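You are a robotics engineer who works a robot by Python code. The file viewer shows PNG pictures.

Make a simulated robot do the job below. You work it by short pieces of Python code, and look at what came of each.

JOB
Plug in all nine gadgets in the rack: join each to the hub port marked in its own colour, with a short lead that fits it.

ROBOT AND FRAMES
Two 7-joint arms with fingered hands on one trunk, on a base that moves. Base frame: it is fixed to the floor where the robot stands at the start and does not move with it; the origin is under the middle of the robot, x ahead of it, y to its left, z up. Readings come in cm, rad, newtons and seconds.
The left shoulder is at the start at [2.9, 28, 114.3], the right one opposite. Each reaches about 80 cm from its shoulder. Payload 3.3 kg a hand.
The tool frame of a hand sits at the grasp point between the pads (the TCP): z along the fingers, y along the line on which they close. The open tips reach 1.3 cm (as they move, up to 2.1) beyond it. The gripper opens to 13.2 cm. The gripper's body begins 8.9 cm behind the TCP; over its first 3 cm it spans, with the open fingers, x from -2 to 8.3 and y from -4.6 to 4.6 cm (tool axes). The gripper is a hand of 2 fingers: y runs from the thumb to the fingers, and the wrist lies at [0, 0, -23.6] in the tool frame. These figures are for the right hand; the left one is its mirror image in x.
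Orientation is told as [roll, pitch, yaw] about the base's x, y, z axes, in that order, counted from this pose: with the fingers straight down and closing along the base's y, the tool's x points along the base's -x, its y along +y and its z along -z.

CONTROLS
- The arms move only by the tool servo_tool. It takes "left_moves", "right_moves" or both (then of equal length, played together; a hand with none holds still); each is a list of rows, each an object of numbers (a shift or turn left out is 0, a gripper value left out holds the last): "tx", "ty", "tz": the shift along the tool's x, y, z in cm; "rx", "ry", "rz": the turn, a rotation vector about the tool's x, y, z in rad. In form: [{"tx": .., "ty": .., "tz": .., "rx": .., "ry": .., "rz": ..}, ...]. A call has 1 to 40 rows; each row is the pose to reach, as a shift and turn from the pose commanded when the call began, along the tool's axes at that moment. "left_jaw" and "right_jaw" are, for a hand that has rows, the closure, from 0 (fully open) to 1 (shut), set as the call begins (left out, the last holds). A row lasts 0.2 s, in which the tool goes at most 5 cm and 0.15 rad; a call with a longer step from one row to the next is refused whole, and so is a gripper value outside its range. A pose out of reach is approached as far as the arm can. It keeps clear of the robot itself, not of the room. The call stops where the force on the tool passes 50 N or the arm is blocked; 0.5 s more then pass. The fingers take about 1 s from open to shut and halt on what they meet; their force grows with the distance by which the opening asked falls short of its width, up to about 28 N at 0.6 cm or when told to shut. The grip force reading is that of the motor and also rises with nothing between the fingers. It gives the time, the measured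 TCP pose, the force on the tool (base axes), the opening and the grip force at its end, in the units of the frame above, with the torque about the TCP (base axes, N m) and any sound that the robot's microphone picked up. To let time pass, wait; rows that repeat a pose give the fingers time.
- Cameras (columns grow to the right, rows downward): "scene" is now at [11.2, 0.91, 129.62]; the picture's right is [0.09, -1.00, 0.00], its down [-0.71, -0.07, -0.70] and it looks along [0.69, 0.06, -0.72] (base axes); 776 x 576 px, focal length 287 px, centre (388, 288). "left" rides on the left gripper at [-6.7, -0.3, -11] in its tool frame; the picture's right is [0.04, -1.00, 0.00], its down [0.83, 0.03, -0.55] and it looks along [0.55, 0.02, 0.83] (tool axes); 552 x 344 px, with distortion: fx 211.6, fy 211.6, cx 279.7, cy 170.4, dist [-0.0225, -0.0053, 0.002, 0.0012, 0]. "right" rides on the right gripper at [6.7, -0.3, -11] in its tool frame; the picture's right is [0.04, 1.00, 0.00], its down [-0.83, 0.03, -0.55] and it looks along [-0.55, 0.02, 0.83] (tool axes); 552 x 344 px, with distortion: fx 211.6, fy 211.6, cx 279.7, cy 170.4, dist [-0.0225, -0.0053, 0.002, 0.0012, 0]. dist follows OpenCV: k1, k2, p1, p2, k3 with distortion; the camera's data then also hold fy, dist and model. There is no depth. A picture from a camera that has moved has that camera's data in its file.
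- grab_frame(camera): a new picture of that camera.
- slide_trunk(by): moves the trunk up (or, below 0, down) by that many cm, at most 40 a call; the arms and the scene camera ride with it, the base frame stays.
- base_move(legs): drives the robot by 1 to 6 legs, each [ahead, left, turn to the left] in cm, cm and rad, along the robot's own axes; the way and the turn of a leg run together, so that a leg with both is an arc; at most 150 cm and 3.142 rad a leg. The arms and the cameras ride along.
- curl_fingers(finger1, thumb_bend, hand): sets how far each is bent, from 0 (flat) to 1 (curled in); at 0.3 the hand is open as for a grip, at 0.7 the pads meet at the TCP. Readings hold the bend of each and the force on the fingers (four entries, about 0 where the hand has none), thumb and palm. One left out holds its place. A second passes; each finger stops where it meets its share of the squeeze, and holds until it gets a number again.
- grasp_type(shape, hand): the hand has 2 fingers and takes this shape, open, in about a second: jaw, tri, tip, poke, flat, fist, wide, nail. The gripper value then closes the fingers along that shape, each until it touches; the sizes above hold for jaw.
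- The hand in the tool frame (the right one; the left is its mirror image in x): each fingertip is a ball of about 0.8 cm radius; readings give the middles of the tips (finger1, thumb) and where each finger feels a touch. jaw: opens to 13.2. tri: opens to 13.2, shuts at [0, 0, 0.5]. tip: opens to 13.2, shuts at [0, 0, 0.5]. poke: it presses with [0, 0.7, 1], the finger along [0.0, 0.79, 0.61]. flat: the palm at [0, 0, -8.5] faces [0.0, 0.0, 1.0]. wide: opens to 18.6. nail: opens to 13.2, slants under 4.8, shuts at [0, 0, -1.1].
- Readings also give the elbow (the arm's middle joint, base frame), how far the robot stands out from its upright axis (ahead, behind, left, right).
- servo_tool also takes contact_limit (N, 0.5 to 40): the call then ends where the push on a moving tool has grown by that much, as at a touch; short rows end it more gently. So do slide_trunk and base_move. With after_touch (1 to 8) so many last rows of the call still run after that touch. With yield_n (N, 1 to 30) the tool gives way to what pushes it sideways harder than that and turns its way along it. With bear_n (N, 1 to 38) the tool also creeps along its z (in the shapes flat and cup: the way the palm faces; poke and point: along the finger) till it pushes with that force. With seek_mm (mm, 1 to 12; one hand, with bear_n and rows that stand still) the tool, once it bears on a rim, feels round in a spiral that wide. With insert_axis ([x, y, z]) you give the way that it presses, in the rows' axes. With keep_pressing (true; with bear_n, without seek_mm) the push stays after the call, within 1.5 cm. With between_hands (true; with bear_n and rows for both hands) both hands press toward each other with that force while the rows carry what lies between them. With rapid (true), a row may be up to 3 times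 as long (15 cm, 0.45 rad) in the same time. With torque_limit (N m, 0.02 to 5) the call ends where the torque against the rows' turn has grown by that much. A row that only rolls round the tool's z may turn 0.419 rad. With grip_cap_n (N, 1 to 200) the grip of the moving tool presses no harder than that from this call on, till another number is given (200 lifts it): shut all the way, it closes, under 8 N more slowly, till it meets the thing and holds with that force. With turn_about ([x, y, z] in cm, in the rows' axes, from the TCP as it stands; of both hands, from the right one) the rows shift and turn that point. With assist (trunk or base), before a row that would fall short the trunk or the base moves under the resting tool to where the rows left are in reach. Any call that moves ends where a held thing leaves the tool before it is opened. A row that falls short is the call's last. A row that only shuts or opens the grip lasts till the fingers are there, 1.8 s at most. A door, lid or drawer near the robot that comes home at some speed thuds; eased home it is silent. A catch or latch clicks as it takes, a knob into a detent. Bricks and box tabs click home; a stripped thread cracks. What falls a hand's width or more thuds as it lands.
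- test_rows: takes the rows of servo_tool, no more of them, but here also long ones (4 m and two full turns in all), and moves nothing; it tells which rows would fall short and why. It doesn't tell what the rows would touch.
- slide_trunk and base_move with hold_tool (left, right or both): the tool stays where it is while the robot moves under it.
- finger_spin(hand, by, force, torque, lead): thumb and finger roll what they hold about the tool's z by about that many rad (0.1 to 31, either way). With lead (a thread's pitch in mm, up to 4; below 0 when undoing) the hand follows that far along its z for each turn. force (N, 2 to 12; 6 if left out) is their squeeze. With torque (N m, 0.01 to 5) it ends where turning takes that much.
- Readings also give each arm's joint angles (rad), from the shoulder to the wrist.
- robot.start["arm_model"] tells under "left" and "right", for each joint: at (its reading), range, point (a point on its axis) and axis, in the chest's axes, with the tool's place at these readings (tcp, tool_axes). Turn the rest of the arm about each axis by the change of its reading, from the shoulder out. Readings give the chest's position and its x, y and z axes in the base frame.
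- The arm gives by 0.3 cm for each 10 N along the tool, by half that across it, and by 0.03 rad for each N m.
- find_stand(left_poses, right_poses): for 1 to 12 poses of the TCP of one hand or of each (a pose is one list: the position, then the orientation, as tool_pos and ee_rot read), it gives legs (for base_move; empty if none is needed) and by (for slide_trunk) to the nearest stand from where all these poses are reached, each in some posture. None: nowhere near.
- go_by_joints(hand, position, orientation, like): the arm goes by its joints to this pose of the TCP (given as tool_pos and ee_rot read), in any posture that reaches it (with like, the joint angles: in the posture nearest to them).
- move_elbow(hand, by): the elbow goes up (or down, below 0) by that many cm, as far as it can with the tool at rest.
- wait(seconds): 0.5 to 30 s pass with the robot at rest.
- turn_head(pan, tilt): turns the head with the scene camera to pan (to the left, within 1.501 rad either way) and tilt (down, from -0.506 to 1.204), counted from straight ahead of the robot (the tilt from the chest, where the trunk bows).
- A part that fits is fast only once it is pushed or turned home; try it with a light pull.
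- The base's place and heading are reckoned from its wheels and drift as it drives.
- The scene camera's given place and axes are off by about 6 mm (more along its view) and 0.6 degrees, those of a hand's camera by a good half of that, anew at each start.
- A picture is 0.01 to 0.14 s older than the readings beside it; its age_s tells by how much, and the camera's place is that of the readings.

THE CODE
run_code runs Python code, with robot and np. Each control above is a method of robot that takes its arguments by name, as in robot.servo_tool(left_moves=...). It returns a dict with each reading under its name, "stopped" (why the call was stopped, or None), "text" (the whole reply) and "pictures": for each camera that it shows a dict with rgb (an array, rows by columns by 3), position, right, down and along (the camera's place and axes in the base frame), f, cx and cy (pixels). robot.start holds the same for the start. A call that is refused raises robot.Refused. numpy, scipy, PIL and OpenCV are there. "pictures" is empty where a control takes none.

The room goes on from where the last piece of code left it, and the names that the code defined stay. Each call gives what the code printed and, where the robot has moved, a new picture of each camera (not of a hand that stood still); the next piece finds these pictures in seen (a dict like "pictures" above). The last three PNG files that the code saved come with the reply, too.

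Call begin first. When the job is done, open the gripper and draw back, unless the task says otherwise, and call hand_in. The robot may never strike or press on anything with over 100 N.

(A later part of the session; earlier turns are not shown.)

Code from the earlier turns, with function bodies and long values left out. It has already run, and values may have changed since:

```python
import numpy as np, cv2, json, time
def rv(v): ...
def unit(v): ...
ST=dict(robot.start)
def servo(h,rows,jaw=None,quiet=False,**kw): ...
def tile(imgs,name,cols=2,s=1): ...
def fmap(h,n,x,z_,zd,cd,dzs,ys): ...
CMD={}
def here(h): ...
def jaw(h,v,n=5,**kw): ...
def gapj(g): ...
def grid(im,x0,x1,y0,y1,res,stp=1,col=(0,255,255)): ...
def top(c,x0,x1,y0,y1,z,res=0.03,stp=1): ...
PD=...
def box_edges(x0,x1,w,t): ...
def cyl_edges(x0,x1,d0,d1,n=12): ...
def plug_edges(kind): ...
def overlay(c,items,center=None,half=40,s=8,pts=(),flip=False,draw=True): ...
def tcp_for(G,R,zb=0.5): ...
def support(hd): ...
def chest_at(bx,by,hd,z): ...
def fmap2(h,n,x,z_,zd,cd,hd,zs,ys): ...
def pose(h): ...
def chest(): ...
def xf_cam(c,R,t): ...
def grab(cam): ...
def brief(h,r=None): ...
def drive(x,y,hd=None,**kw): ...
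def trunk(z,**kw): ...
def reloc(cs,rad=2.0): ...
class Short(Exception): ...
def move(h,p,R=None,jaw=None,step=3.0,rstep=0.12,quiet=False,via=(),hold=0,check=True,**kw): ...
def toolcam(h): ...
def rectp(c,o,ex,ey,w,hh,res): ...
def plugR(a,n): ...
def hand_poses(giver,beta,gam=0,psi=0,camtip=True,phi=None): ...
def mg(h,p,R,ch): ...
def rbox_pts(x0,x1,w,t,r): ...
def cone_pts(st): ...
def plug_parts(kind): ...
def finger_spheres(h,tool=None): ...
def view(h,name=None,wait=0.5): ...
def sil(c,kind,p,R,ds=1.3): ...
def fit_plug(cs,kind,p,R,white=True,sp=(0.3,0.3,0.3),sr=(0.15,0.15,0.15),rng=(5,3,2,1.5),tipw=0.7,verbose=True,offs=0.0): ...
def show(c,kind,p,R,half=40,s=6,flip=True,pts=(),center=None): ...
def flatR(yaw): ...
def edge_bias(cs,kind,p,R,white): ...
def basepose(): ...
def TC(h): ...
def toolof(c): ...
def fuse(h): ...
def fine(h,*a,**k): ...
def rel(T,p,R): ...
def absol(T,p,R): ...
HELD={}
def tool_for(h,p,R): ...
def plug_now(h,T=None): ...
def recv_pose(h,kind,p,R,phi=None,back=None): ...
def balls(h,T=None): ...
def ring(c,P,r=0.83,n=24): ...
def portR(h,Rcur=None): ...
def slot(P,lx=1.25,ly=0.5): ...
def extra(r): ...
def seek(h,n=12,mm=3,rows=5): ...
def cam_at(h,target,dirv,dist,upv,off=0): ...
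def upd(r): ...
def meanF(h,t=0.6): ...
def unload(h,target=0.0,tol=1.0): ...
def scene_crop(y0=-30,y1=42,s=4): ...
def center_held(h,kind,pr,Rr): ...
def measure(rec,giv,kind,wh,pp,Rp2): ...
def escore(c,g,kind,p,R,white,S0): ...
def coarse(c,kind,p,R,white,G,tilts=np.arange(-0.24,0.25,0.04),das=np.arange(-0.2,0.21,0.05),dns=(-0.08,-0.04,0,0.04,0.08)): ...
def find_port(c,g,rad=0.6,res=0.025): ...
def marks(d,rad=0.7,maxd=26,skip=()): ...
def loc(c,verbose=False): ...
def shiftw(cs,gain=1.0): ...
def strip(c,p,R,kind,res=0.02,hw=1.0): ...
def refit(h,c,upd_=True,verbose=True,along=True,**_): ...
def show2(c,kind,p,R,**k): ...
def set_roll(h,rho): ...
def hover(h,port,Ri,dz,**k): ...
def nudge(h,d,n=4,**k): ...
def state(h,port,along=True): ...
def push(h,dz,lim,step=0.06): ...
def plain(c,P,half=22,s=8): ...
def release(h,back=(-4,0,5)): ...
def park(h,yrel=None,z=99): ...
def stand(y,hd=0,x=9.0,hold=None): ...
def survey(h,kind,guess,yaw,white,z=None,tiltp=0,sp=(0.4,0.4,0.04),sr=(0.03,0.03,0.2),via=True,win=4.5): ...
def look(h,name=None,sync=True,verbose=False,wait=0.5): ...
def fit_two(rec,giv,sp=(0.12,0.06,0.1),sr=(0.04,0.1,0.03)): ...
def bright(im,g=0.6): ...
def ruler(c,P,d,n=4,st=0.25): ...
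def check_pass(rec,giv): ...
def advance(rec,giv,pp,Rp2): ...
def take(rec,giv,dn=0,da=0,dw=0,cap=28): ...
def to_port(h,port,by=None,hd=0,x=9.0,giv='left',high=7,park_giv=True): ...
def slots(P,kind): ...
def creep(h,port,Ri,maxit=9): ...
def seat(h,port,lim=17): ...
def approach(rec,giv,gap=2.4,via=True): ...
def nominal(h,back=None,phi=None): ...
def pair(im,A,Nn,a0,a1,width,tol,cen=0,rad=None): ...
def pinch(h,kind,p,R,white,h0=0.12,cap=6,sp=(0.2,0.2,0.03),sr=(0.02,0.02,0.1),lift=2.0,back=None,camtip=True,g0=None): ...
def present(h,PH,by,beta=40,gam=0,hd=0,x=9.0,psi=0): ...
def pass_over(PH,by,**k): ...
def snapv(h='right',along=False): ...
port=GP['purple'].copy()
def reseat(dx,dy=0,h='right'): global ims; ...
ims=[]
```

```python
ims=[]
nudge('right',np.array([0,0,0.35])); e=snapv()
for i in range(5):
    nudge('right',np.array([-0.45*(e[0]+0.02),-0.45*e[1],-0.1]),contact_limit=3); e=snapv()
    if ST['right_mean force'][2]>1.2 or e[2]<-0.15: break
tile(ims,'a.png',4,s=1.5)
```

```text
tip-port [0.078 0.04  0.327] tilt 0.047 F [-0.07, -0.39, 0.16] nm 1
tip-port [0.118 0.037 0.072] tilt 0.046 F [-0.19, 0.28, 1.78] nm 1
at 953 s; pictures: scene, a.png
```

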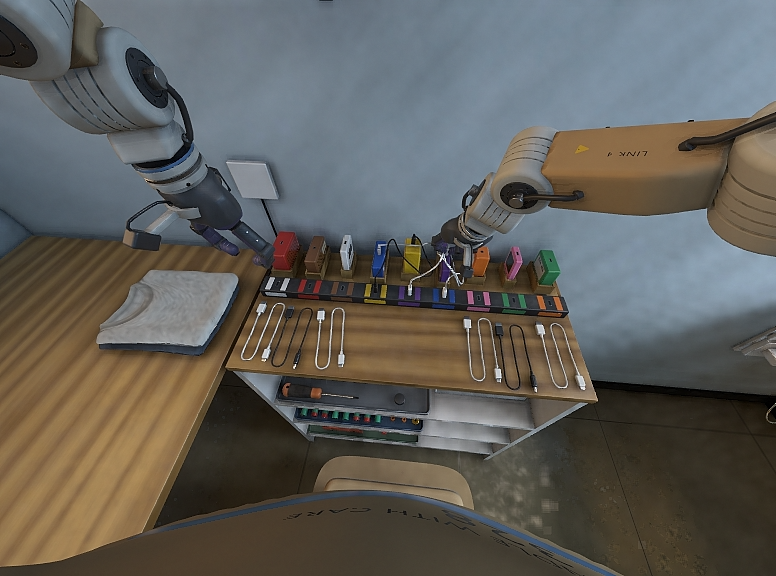

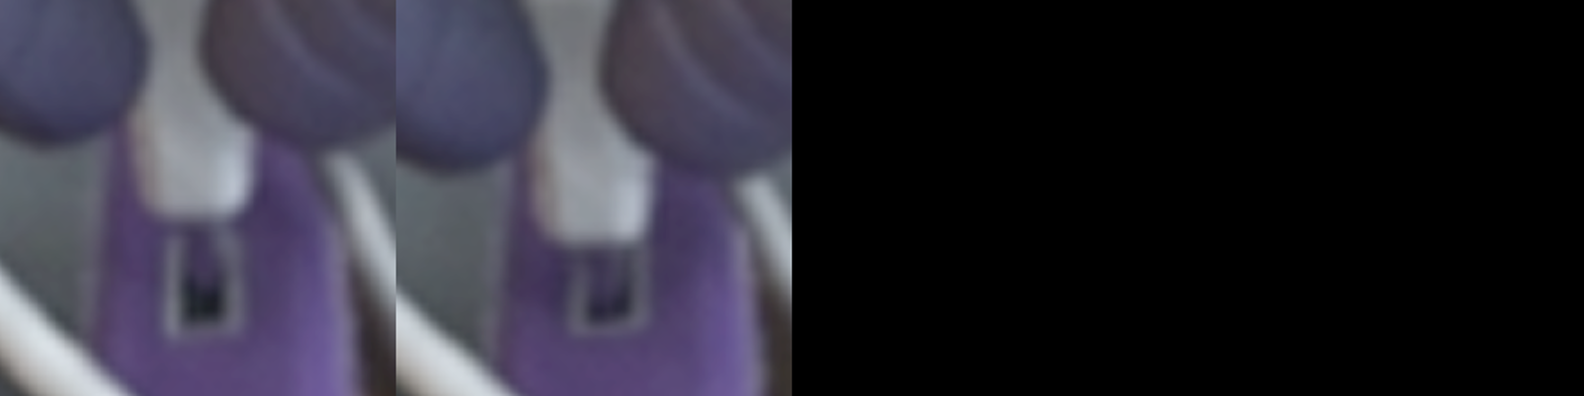

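```python
ims=[]
for i in range(4):
    Fz=ST['right_mean force'][2]
    nudge('right',np.array([-0.07,-0.01,-(1.6-Fz)*0.04]),contact_limit=3); e=snapv()
    if e[0]<-0.1: break
tile(ims,'a.png',4,s=1.5)
```

```text
tip-port [ 0.061 -0.03   0.023] tilt 0.051 F [0.63, 0.4, 1.05] nm 1
tip-port [-0.122  0.041  0.096] tilt 0.048 F [-0.12, -0.42, 0.47] nm 1
at 956 s; pictures: scene, a.png
```

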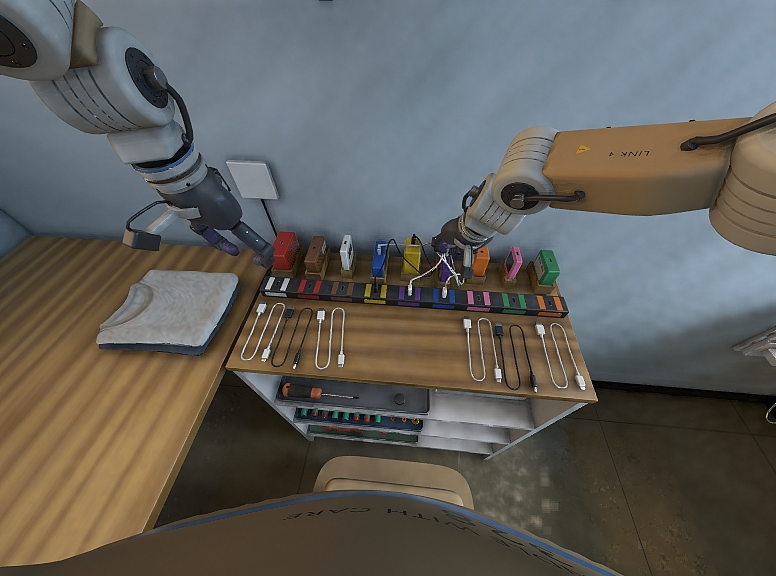

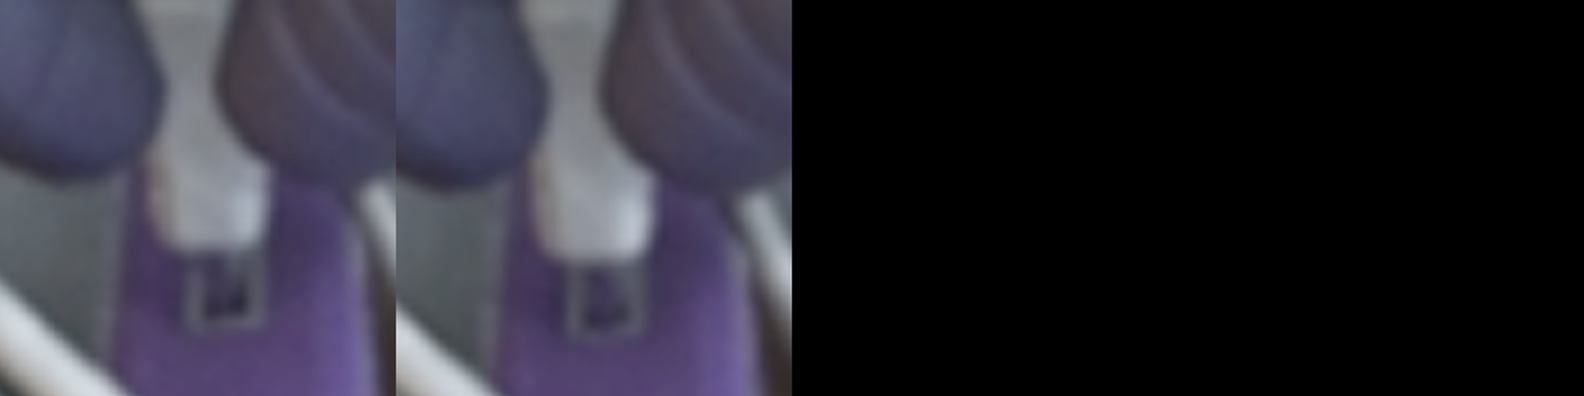

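```python
ims=[]
nudge('right',np.array([0.02,0,-0.15]),contact_limit=4); e=snapv()
nudge('right',np.array([0.0,0,-0.15]),contact_limit=4); e=snapv()
tile(ims,'a.png',4,s=1.5)
```

```text
tip-port [-0.105  0.01  -0.036] tilt 0.045 F [0.21, -0.82, 2.9] nm 1
tip-port [-0.094 -0.096 -0.046] tilt 0.011 F [0.7, -0.37, 5.2] nm 1
at 959 s; pictures: scene, a.png
```

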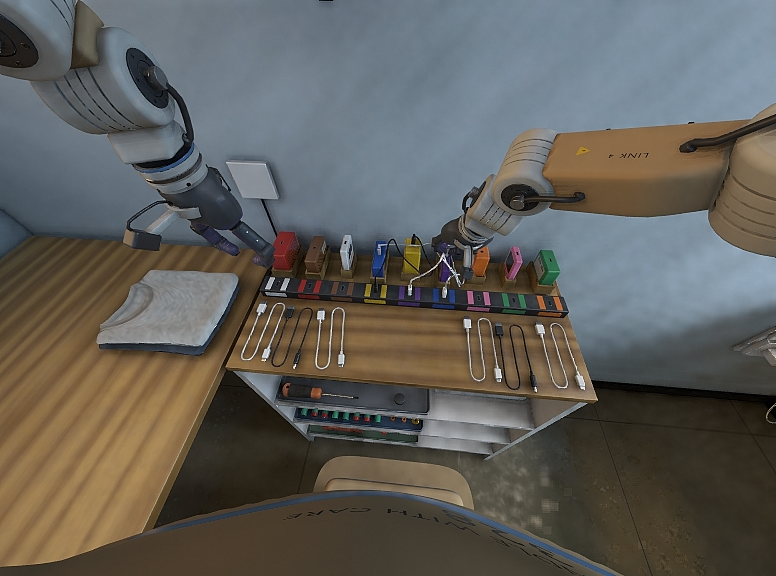

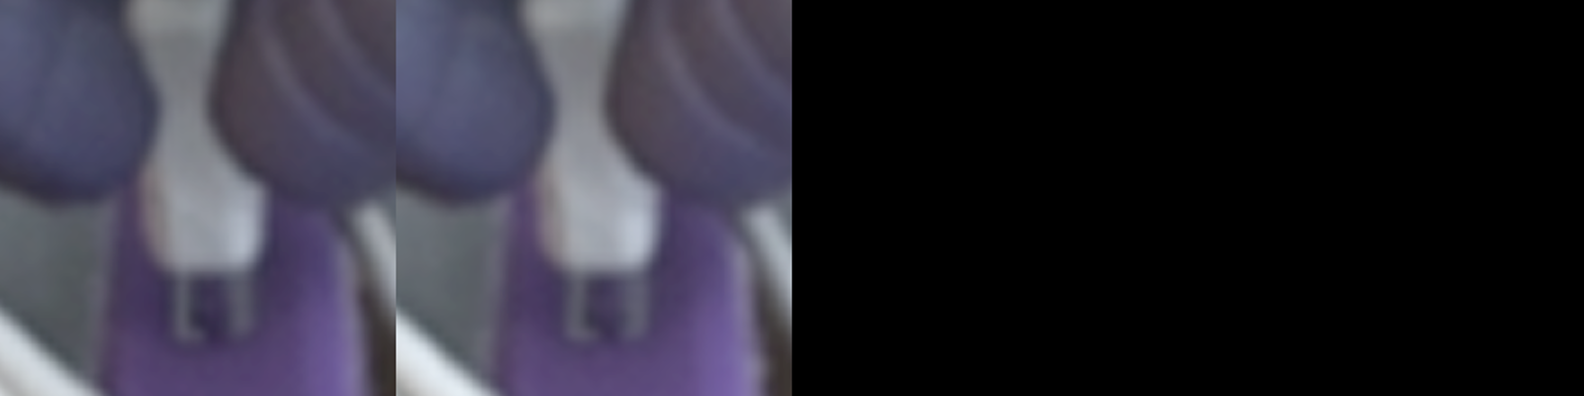

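```python
ims=[]
nudge('right',np.array([0.0,0.0,0.15])); e=snapv()
for i in range(5):
    Fz=ST['right_mean force'][2]
    nudge('right',np.array([0.05,0.0,-np.clip((2.2-Fz)*0.04,-0.1,0.08)]),contact_limit=4); e=snapv()
    if e[0]>0.08 or e[2]<-0.14: break
tile(ims,'a.png',3,s=1.5)
```

```text
tip-port [-0.142  0.003  0.011] tilt 0.050 F [-0.18, 0.2, 2.13] nm 1
tip-port [-0.099 -0.076 -0.021] tilt 0.008 F [-0.04, -0.72, 3.68] nm 1
tip-port [0.    0.074 0.004] tilt 0.057 F [-0.48, 0.06, 1.0] nm 1
tip-port [-0.006  0.102 -0.029] tilt 0.055 F [-0.69, 0.26, 3.34] nm 1
tip-port [ 0.106  0.066 -0.041] tilt 0.052 F [-0.96, 0.52, 1.77] nm 1
at 967 s; pictures: scene, a.png
```

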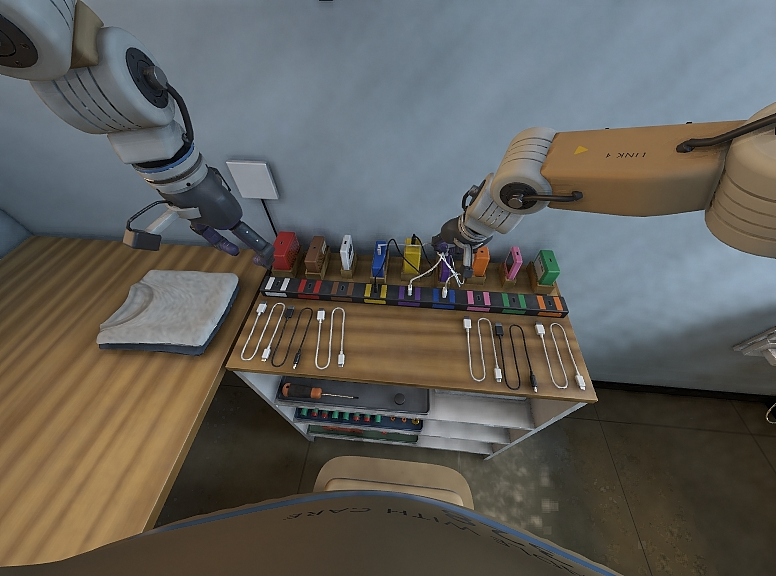

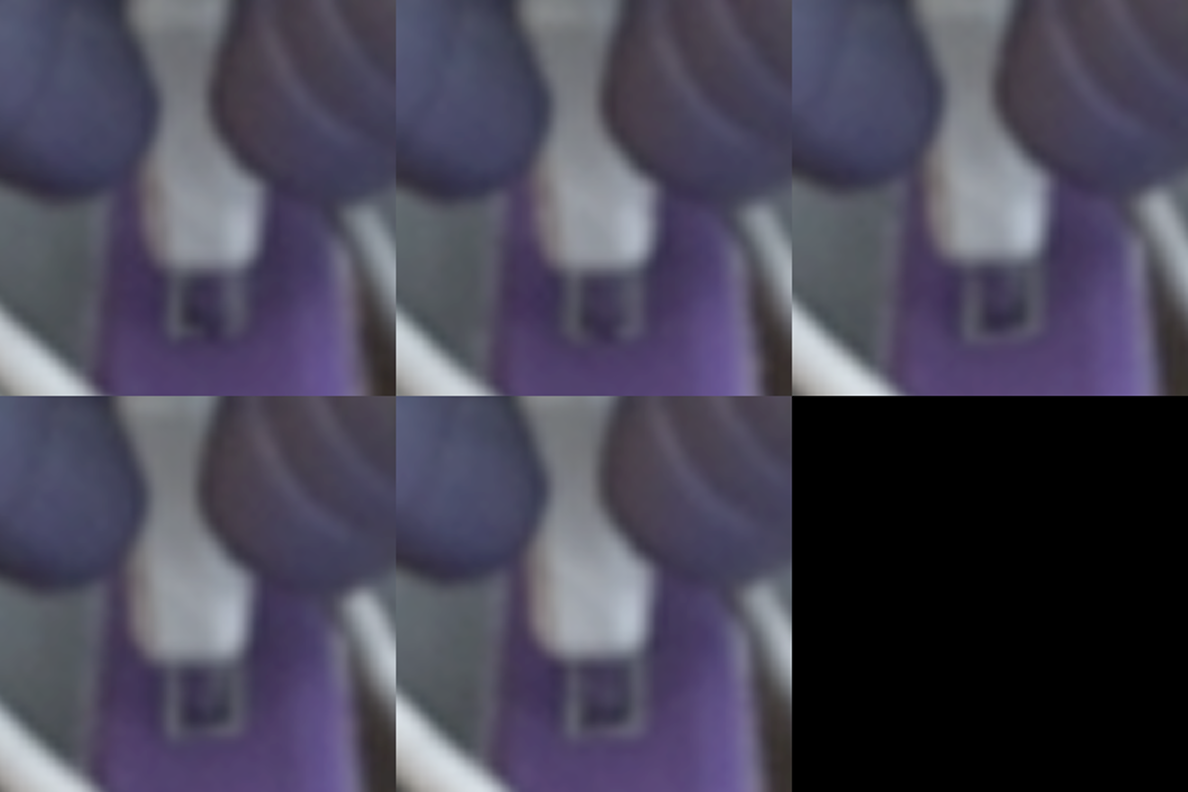

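```python
ims=[]; SKIP={'purple'}
nudge('right',np.array([-0.06,0.0,-0.1]),contact_limit=4); e=snapv()
r=push('right',0.4,7); e=snapv()
tile(ims,'a.png',3,s=1.5)
```

```text
tip-port [ 0.129  0.068 -0.075] tilt 0.058 F [-1.05, 0.69, 3.15] nm 1
[] end [-0.1, -0.6, 9.0]
tip-port [ 0.189  0.084 -0.158] tilt 0.058 F [-0.25, 0.45, 8.61] nm 1
at 971 s; pictures: scene, a.png
```

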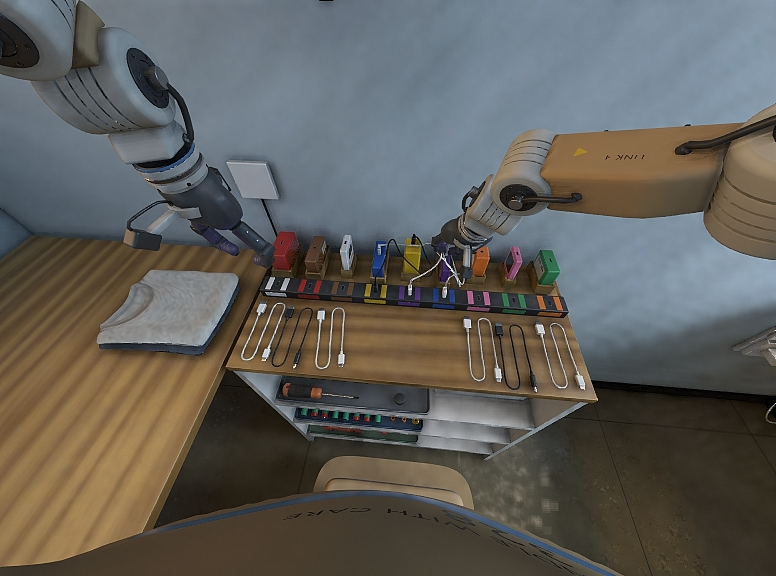

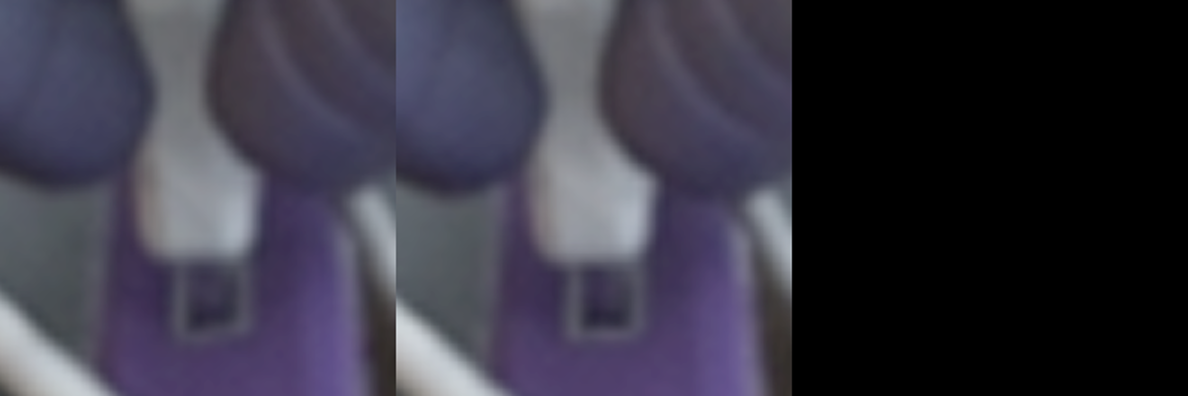

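```python
SKIP=set()
unload('right',1.0,1.0)
nudge('right',np.array([-0.1,0,0.7]))
cs=[look('right') for i in range(5)]
c=dict(cs[-1]); c['rgb']=np.mean([k['rgb'] for k in cs],0).astype(np.uint8)
p3,R3=refit('right',c)
print('cam-plug',c['position']-p3,'in plug frame',R3.T@(c['position']-p3),R3)
print(ST['right_tips'] if 'right_tips' in ST else [k for k in ST if k.startswith('right')])
tile([bright(plain(c,port+[0,0,1.6],30,14),0.7),bright(show2(c,'C',p3,R3,s=14,half=30,center=port+[0,0,1.6],pts=slots(port,'C')),0.7)],'a.png',2)
```

```text
refit front 69 w0.80 relief 45 w0.52 a [-0.005  0.046 -0.999] ball [-1.226  0.    -0.119]
cam-plug [-10.892  -0.913   7.566] in plug frame [-7.549 10.925 -0.604] [[-0.005 -1.     0.004]
 [ 0.046  0.004  0.999]
 [-0.999  0.005  0.046]]
['right_tool_pos', 'right_ee_rot', 'right_wrist_force', 'right_moment', 'right_finger_gap', 'right_gripper_force', 'right_shape', 'right_bend', 'right_finger forces', 'right_fingertips', 'right_joint angles', 'right_elbow', "right joints allow a turn about the tool's z of", 'right hand out of reach, approached as far as the arm can', 'right_mean force', 'right_touch']
at 976 s; pictures: scene, right, a.png
```

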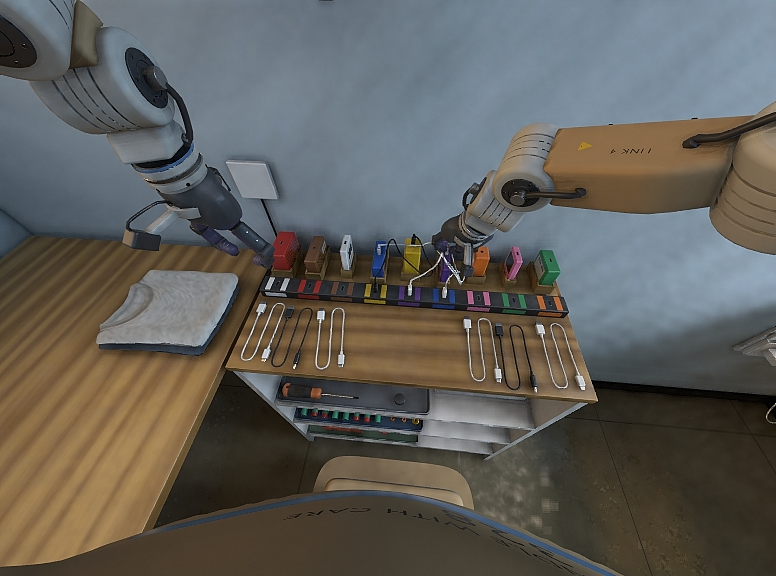

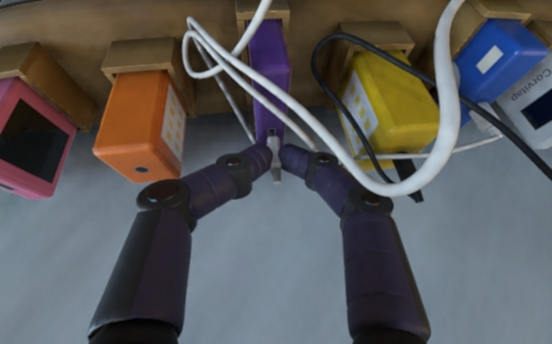

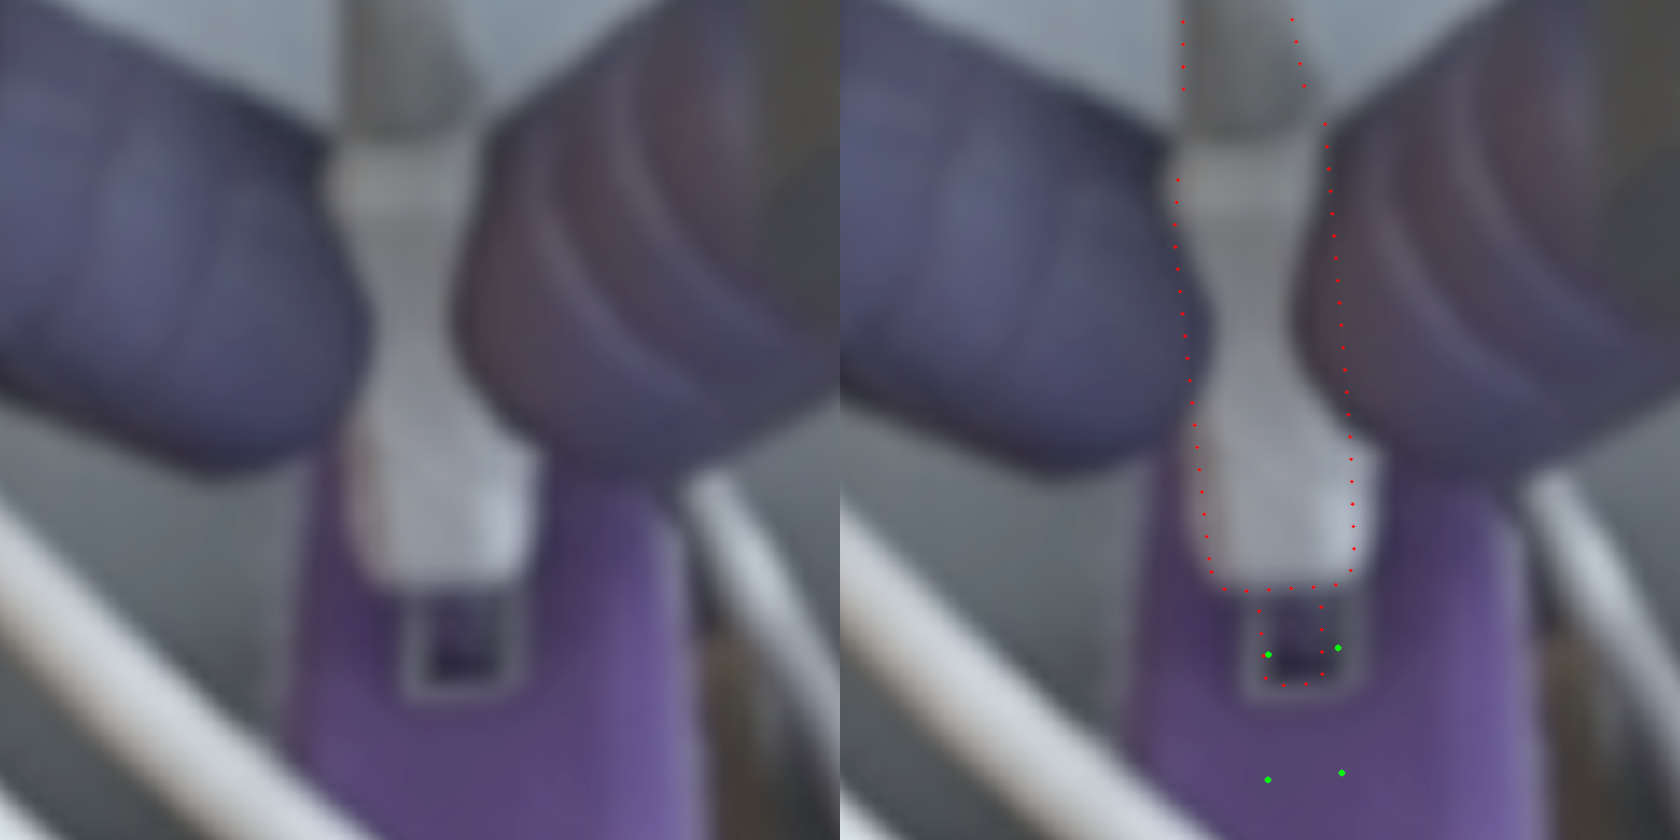

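```python
ims=[]; SKIP={'purple'}
r=push('right',0.8,3); e=snapv()
tile(ims,'a.png',3,s=2)
print(ST['right_moment'],ST['right_touch'],ST['right_finger forces'])
```

```text
right pos [67.05 -1.77 85.1 ] rot [ 0.178 -0.502 -0.091] F [0.6, 1.3, 2.6] gap 0.37 grip 27.6 q [ 1.74  0.09 -2.07  1.23 -0.82 -0.14  1.23] | stop: stopped in row 14 (right hand): the force on the tool changed by as much as was asked; the commanded pose now lies on the row's line, as far along as the tool got
[] stop [0.6, 1.3, 2.6]
tip-port [-0.071 -0.016 -0.053] tilt 0.055 F [1.07, 1.55, 1.73] nm 1
[0.05, -0.01, -0.04] [[-0.03, 0.42, 0.36], [0.03, -0.13, 0.37]] [28.2, 0.0, 0.1, 0.0, 27.2, 0.0]
at 980 s; pictures: scene, right, a.png
```

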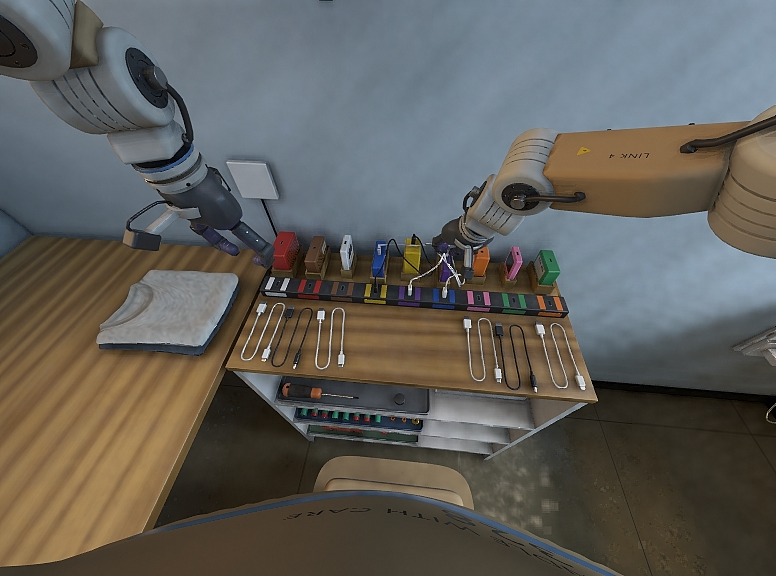

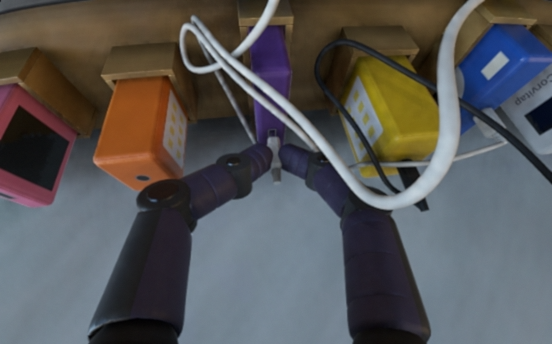

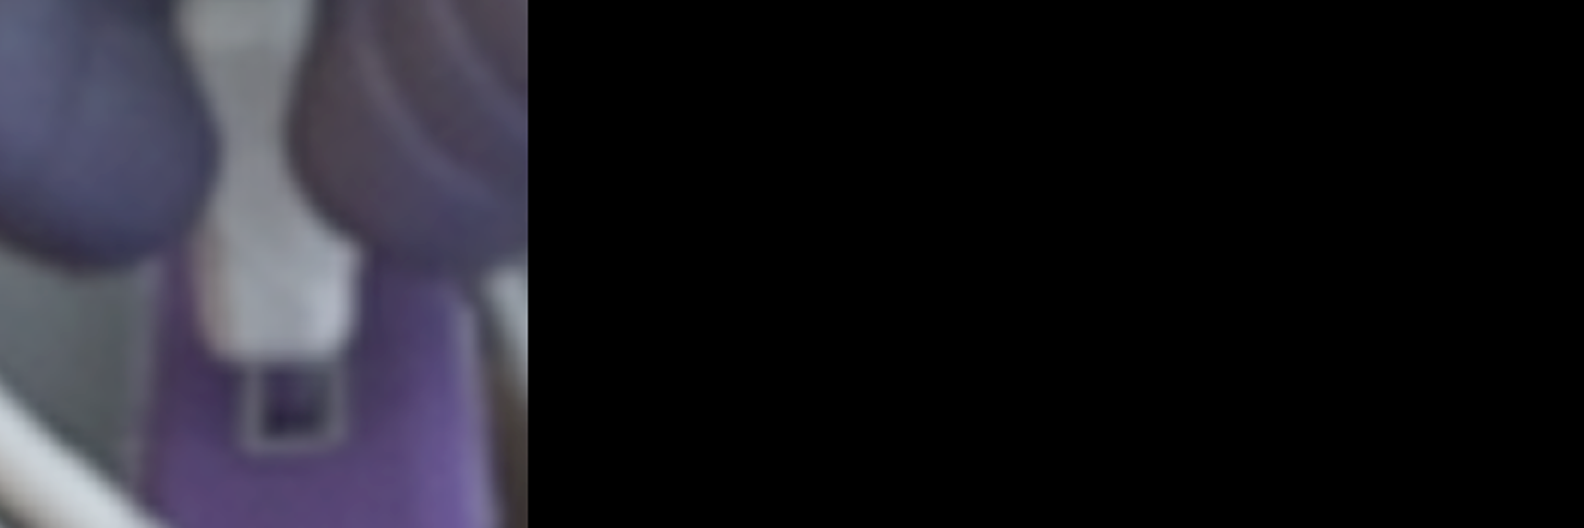

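```python
ims=[]
pp,Rq=plug_now('right'); tip=pp+0.6*Rq[:,0]
set_roll('right',-0.08); Ri=portR('right')
fine('right',*tool_for('right',tip+[0.05,0.05,0.6],Ri),step=0.15,rstep=0.02,contact_limit=6)
e=snapv(); print(ST['right_moment'])
r=push('right',0.6,12,0.08); e=snapv(); print(ST['right_moment'])
tile(ims,'a.png',3,s=2)
```

```text
right pos [67.16 -1.48 85.25] rot [ 0.113 -0.516 -0.178] F [-0.4, -0.6, 0.8] gap 0.37 grip 27.8 q [ 1.73 -0.02 -2.06  1.13 -0.95 -0.16  1.34] | stop: None
tip-port [ 0.026  0.137 -0.033] tilt -0.020 F [-0.25, -0.58, 1.91] nm 1
[-0.03, 0.01, 0.02]
[] end [-0.6, -1.2, 10.4]
tip-port [-0.086 -0.13  -0.339] tilt -0.061 F [-0.09, -0.89, 9.87] nm 0
[-0.03, -0.06, 0.03]
at 985 s; pictures: scene, right, a.png
```

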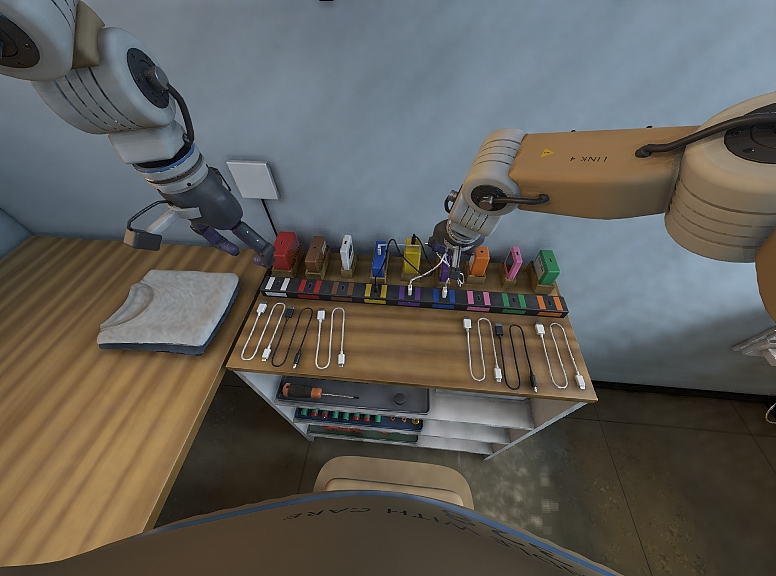

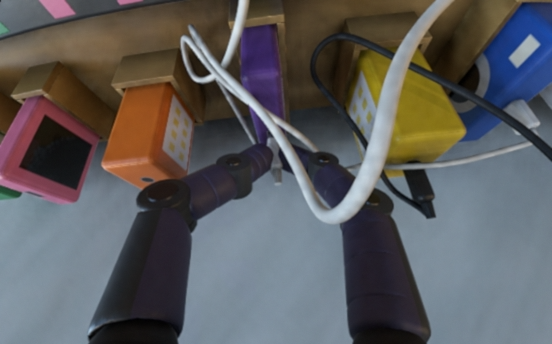

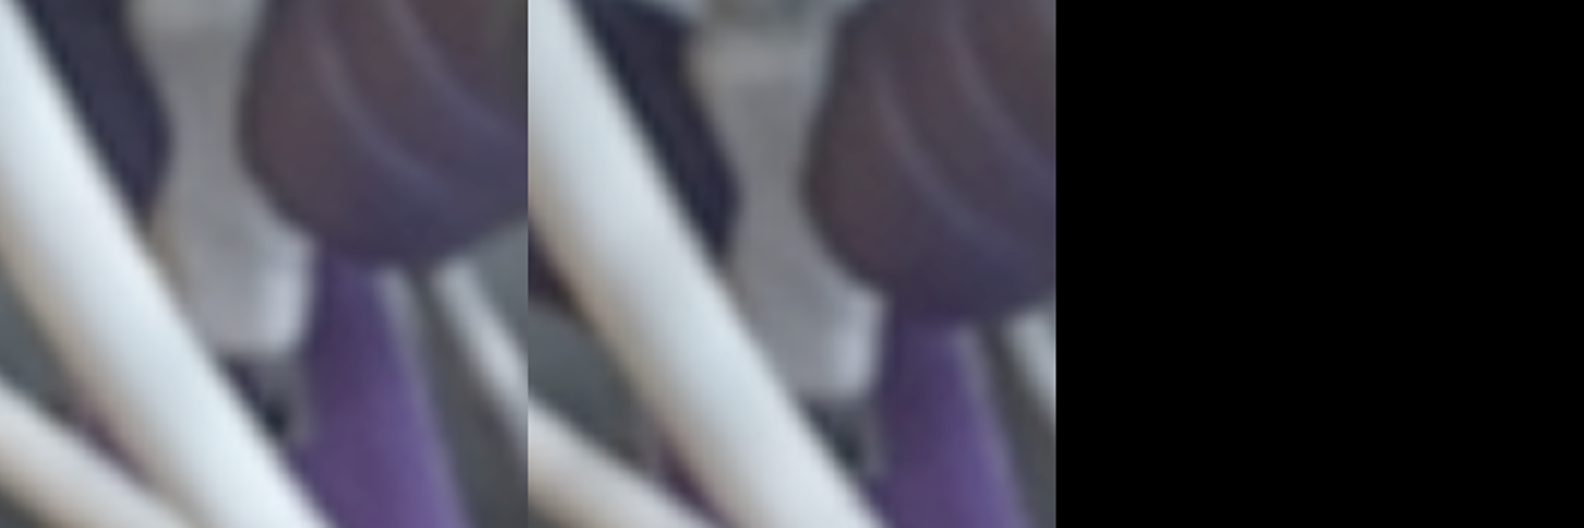

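```python
ims=[]
r=push('right',0.6,9,0.06); print('snap' in r['text']); c=look('right'); print(ST['right_moment'],ST['right_mean force'],pose('right')[0])
ims.append(bright(plain(c,port+[0,0,0.8],22,6),0.7))
tile(ims,'a.png',3,s=2)
```

```text
right pos [67.22 -1.46 84.97] rot [ 0.113 -0.516 -0.178] F [-1.2, 0.2, 4.1] gap 0.45 grip 28.1 q [ 1.73 -0.03 -2.06  1.12 -0.94 -0.16  1.33] | stop: stopped in row 10 (right hand): the force on the tool changed by as much as was asked; the commanded pose now lies on the row's line, as far along as the tool got
[] stop [-1.2, 0.2, 4.1]
False
[0.01, -0.02, 0.0] [-0.45, -0.87, 4.55] [67.201 -1.396 85.034]
at 988 s; pictures: scene, a.png
```

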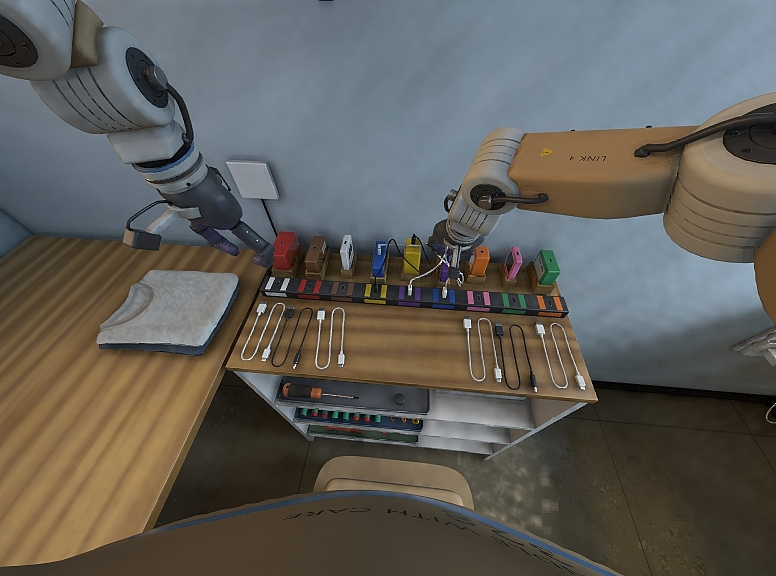

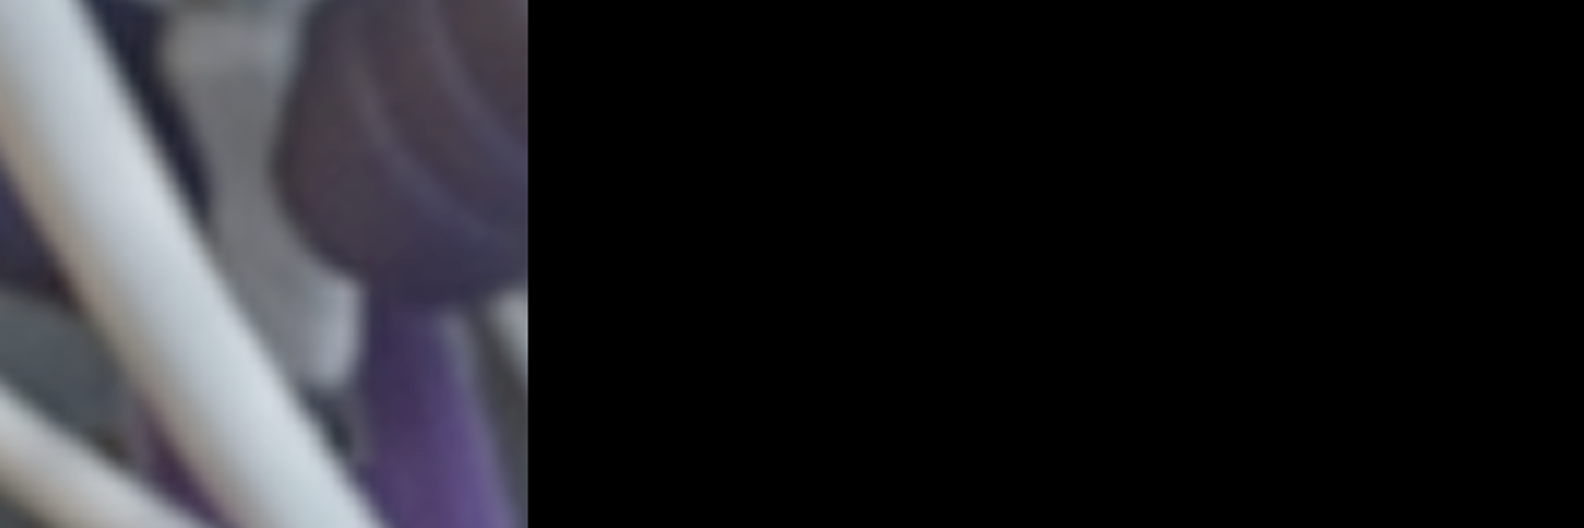

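```python
def wiggle(h,dz,rx=0.14,ry=0.1,n=30,per=8,lim=16,ramp=10):
    T=here(h); rows=[]
    for i in range(1,n+1):
        env=min(1,i/3,(n-i)/3); t=2*np.pi*i/per
        d=np.array([rx*env*np.sin(t),ry*env*np.sin(t*0.75+1.0),-dz*min(1,i/ramp)]); v=T[1].T@d
        rows.append(dict(tx=float(v[0]),ty=float(v[1]),tz=float(v[2])))
    r=servo(h,rows,quiet=True,contact_limit=lim)
    if r['stopped']: CMD.pop(h,None)
    else: CMD[h]=(T[0]+[0,0,-dz],T[1])
    print('wiggle',[l for l in extra(r) if not l.startswith('stopped')],'stop' if r['stopped'] else 'end',ST[h+'_wrist_force'],pose(h)[0]); return r
ims=[]
r=wiggle('right',0.6); c=look('right'); print(ST['right_moment'],ST['right_mean force'],pose('right')[0])
ims.append(bright(plain(c,port+[0,0,0.8],22,6),0.7))
tile(ims,'a.png',3,s=2)
```

```text
wiggle [] end [1.2, -1.7, 15.1] [67.261 -1.416 84.734]
[0.04, -0.02, 0.06] [1.15, -0.95, 15.05] [67.261 -1.416 84.734]
at 995 s; pictures: scene, a.png
```

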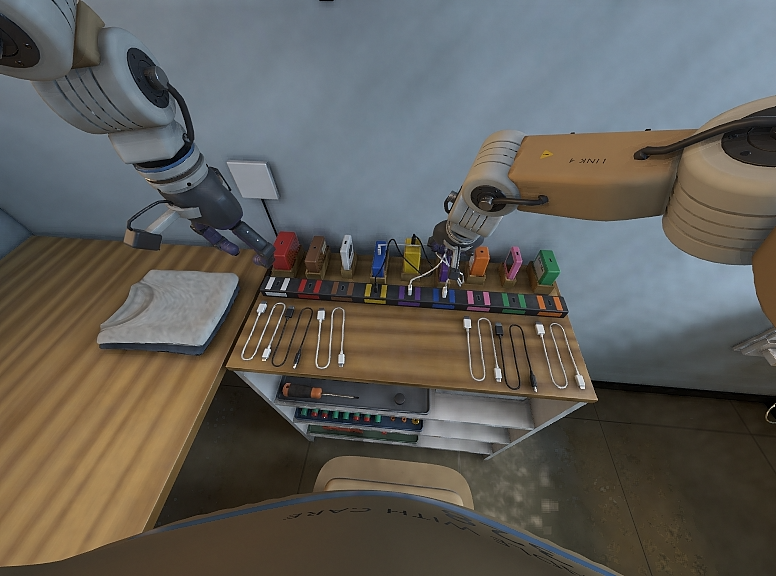

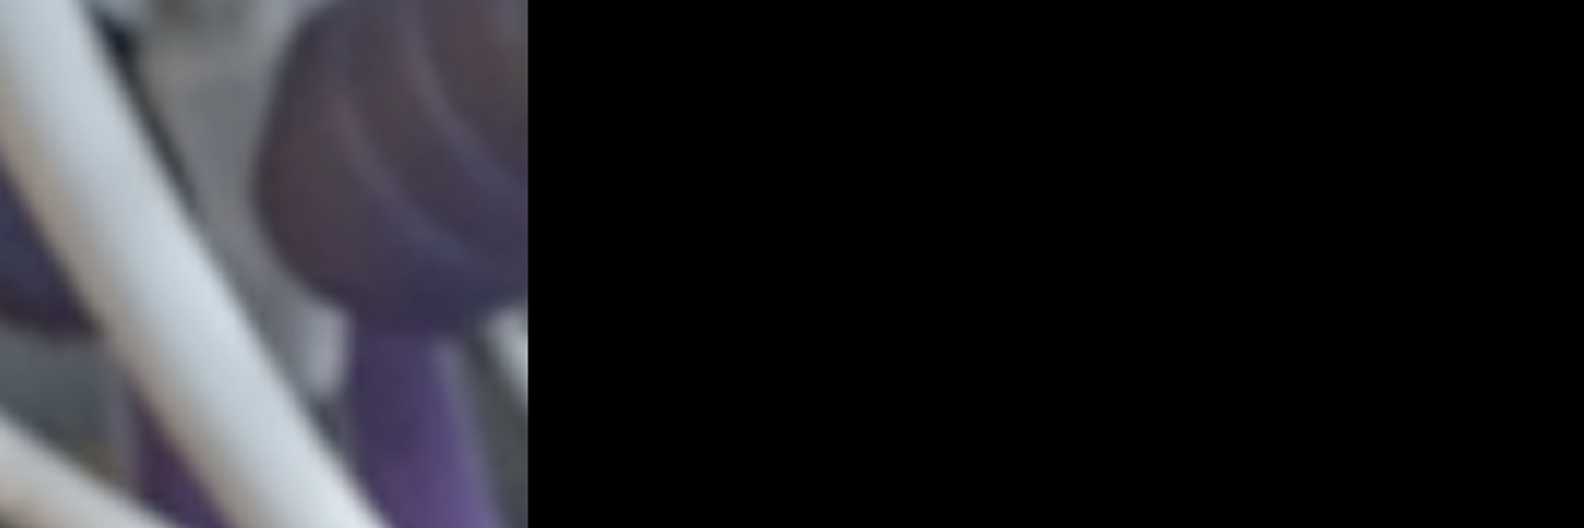

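```python
def FM(h,n=6):
    Fs=[];Ms=[]
    for i in range(n):
        r=upd(robot.wait(seconds=0.5)); Fs.append(ST[h+'_mean force']); Ms.append(ST[h+'_moment'])
    return np.mean(Fs,0),np.mean(Ms,0),np.std(Ms,0)
print(FM('right',10))
print(robot.wait(seconds=0.5)['text'])
pp,Rq=plug_now('right'); print(pp-here('right')[0],Rq)
```

```text
(array([ 1.172, -1.181, 15.028]), array([ 0.012, -0.038,  0.071]), array([0.013, 0.02 , 0.021]))
clock: 1000.3
left_tool_pos: [49.61, 30.59, 99.03]
left_ee_rot: [0.001, 0.146, 2.77]
left_wrist_force: [0.5, -0.1, -1.2]
left_mean force: [-0.12, -0.19, 0.57]
left_moment: [0.01, 0.03, 0.01]
left_finger_gap: 3.07
left_gripper_force: 0.1
left_shape: nail
left_bend: [0.65, 0.49]
left_finger forces: [0.0, 0.0, 0.1, 0.0, 0.0, 0.0]
left_fingertips: [[-0.01, 2.38, -1.09], [-0.08, -2.49, -1.09]]
left_joint angles: [2.286, 0.618, -1.993, 2.005, -1.251, 0.367, 1.012]
left_elbow: [33.68, 49.45, 131.48]
right_tool_pos: [68.05, -2.39, 84.74]
right_ee_rot: [0.116, -0.523, -0.185]
right_wrist_force: [1.2, -1.7, 14.6]
right_mean force: [1.21, -1.67, 14.86]
right_moment: [-0.01, -0.03, 0.07]
right_finger_gap: 0.48
right_gripper_force: 27.6
right_shape: jaw
right_bend: [0.69, 0.69]
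right_finger forces: [29.7, 0.1, 0.0, 0.0, 32.1, 0.0]
right_fingertips: [[-0.02, 0.99, 0.51], [0.05, -0.74, 0.22]]
right_touch: [[-0.03, 0.53, 0.48], [-0.01, -0.24, 0.33]]
right_joint angles: [1.717, -0.021, -2.053, 1.126, -0.941, -0.182, 1.332]
right_elbow: [41.55, -18.57, 118.42]
trunk travel left (down, up): [-44.7, 31.4]
robot x, y, heading: [9.83, 6.58, -0.025]
stands out: [59.8, 30.1, 49.8, 34.0]
chest position: [11.16, 7.1, 116.53]
chest axes: [[0.9991, -0.0188, -0.0372], [0.0188, 0.9998, -0.0011], [0.0372, 0.0004, 0.9993]]
head pan, tilt: [0.099, 0.901]
[ 0.269  0.044 -1.656] [[ 0.012 -1.    -0.   ]
 [-0.058 -0.001  0.998]
 [-0.998 -0.012 -0.058]]
at 1000 s; pictures: scene
```

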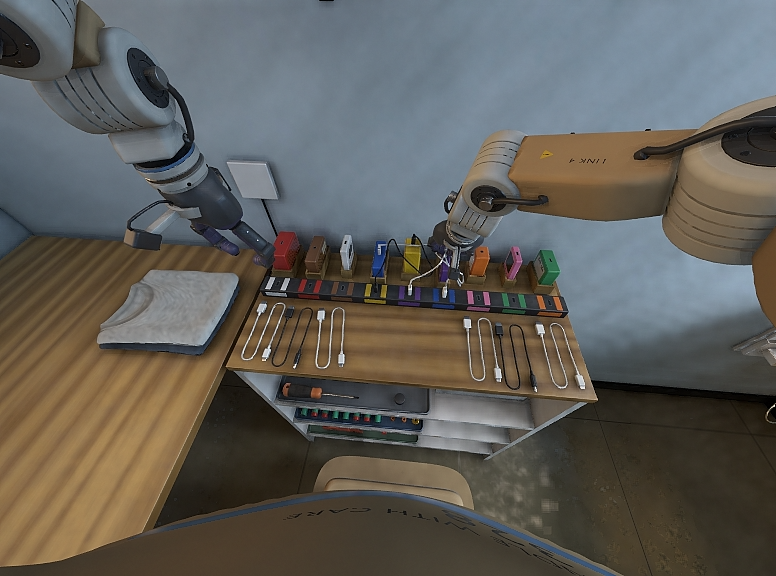

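```python
def ballline(h):
    t=np.array(ST[h+'_fingertips']); d=unit(t[0]-t[1]); return here(h)[1]@d, d
print(ballline('right'))
unload('right',3.0,1.0)
print(FM('right',8), ballline('right'),ST['right_fingertips'],ST['right_touch'])
```

```text
(array([ 0.235,  0.972, -0.022]), array([-0.04 ,  0.985,  0.165]))
(array([ 0.117, -0.441,  2.515]), array([ 0.006, -0.013,  0.048]), array([0.019, 0.023, 0.019])) (array([0.143, 0.989, 0.038]), array([0.012, 0.998, 0.067])) [[0.04, 0.88, 0.46], [0.02, -0.75, 0.35]] [[0.0, 0.49, 0.45], [0.0, -0.2, 0.31]]
at 1007 s; pictures: scene
```

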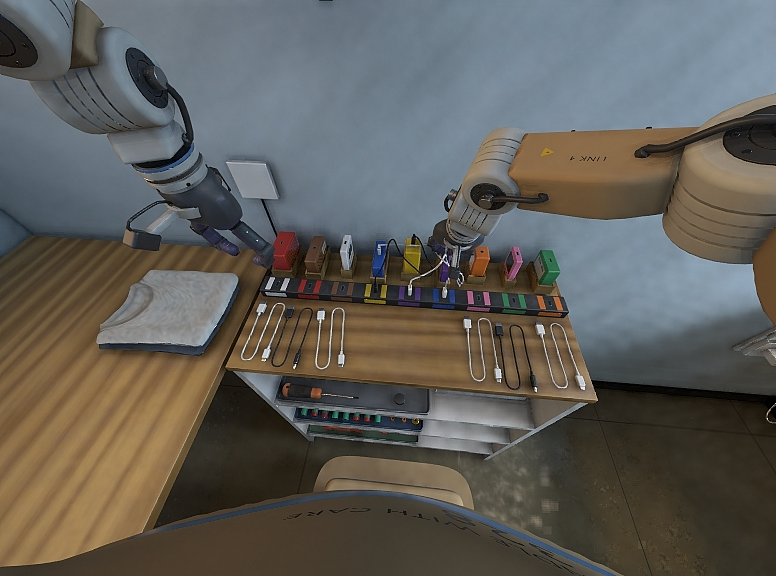

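```python
def turn_tip(h,w,d=(0,0,0),n=4,lim=8):
    T=here(h); pp,Rq=plug_now(h); tip=pp+PD[HELD[h][0]]['l']*Rq[:,0]*0.7; Q=rv(np.array(w,float))
    return fine(h,tip+Q@(T[0]-tip)+d,Q@T[1],step=0.1,rstep=0.012,contact_limit=lim,quiet=True,check=False)
ims=[]
for i in range(3):
    turn_tip('right',(0,0,0.035)); c=look('right'); print(FM('right',8), ST['right_ee_rot'])
    ims.append(bright(plain(c,port+[0,0,0.8],22,6),0.7))
tile(ims,'a.png',3,s=2)
```

```text
(array([0.074, 0.384, 3.85 ]), array([ 0.015, -0.005,  0.002]), array([0.024, 0.012, 0.015])) [0.113, -0.517, -0.147]
(array([-0.473,  0.305,  3.825]), array([ 0.01 ,  0.014, -0.004]), array([0.021, 0.017, 0.018])) [0.111, -0.519, -0.112]
(array([0.367, 1.059, 3.804]), array([ 0.018, -0.024,  0.001]), array([0.023, 0.02 , 0.012])) [0.112, -0.52, -0.081]
at 1024 s; pictures: scene, right, a.png
```

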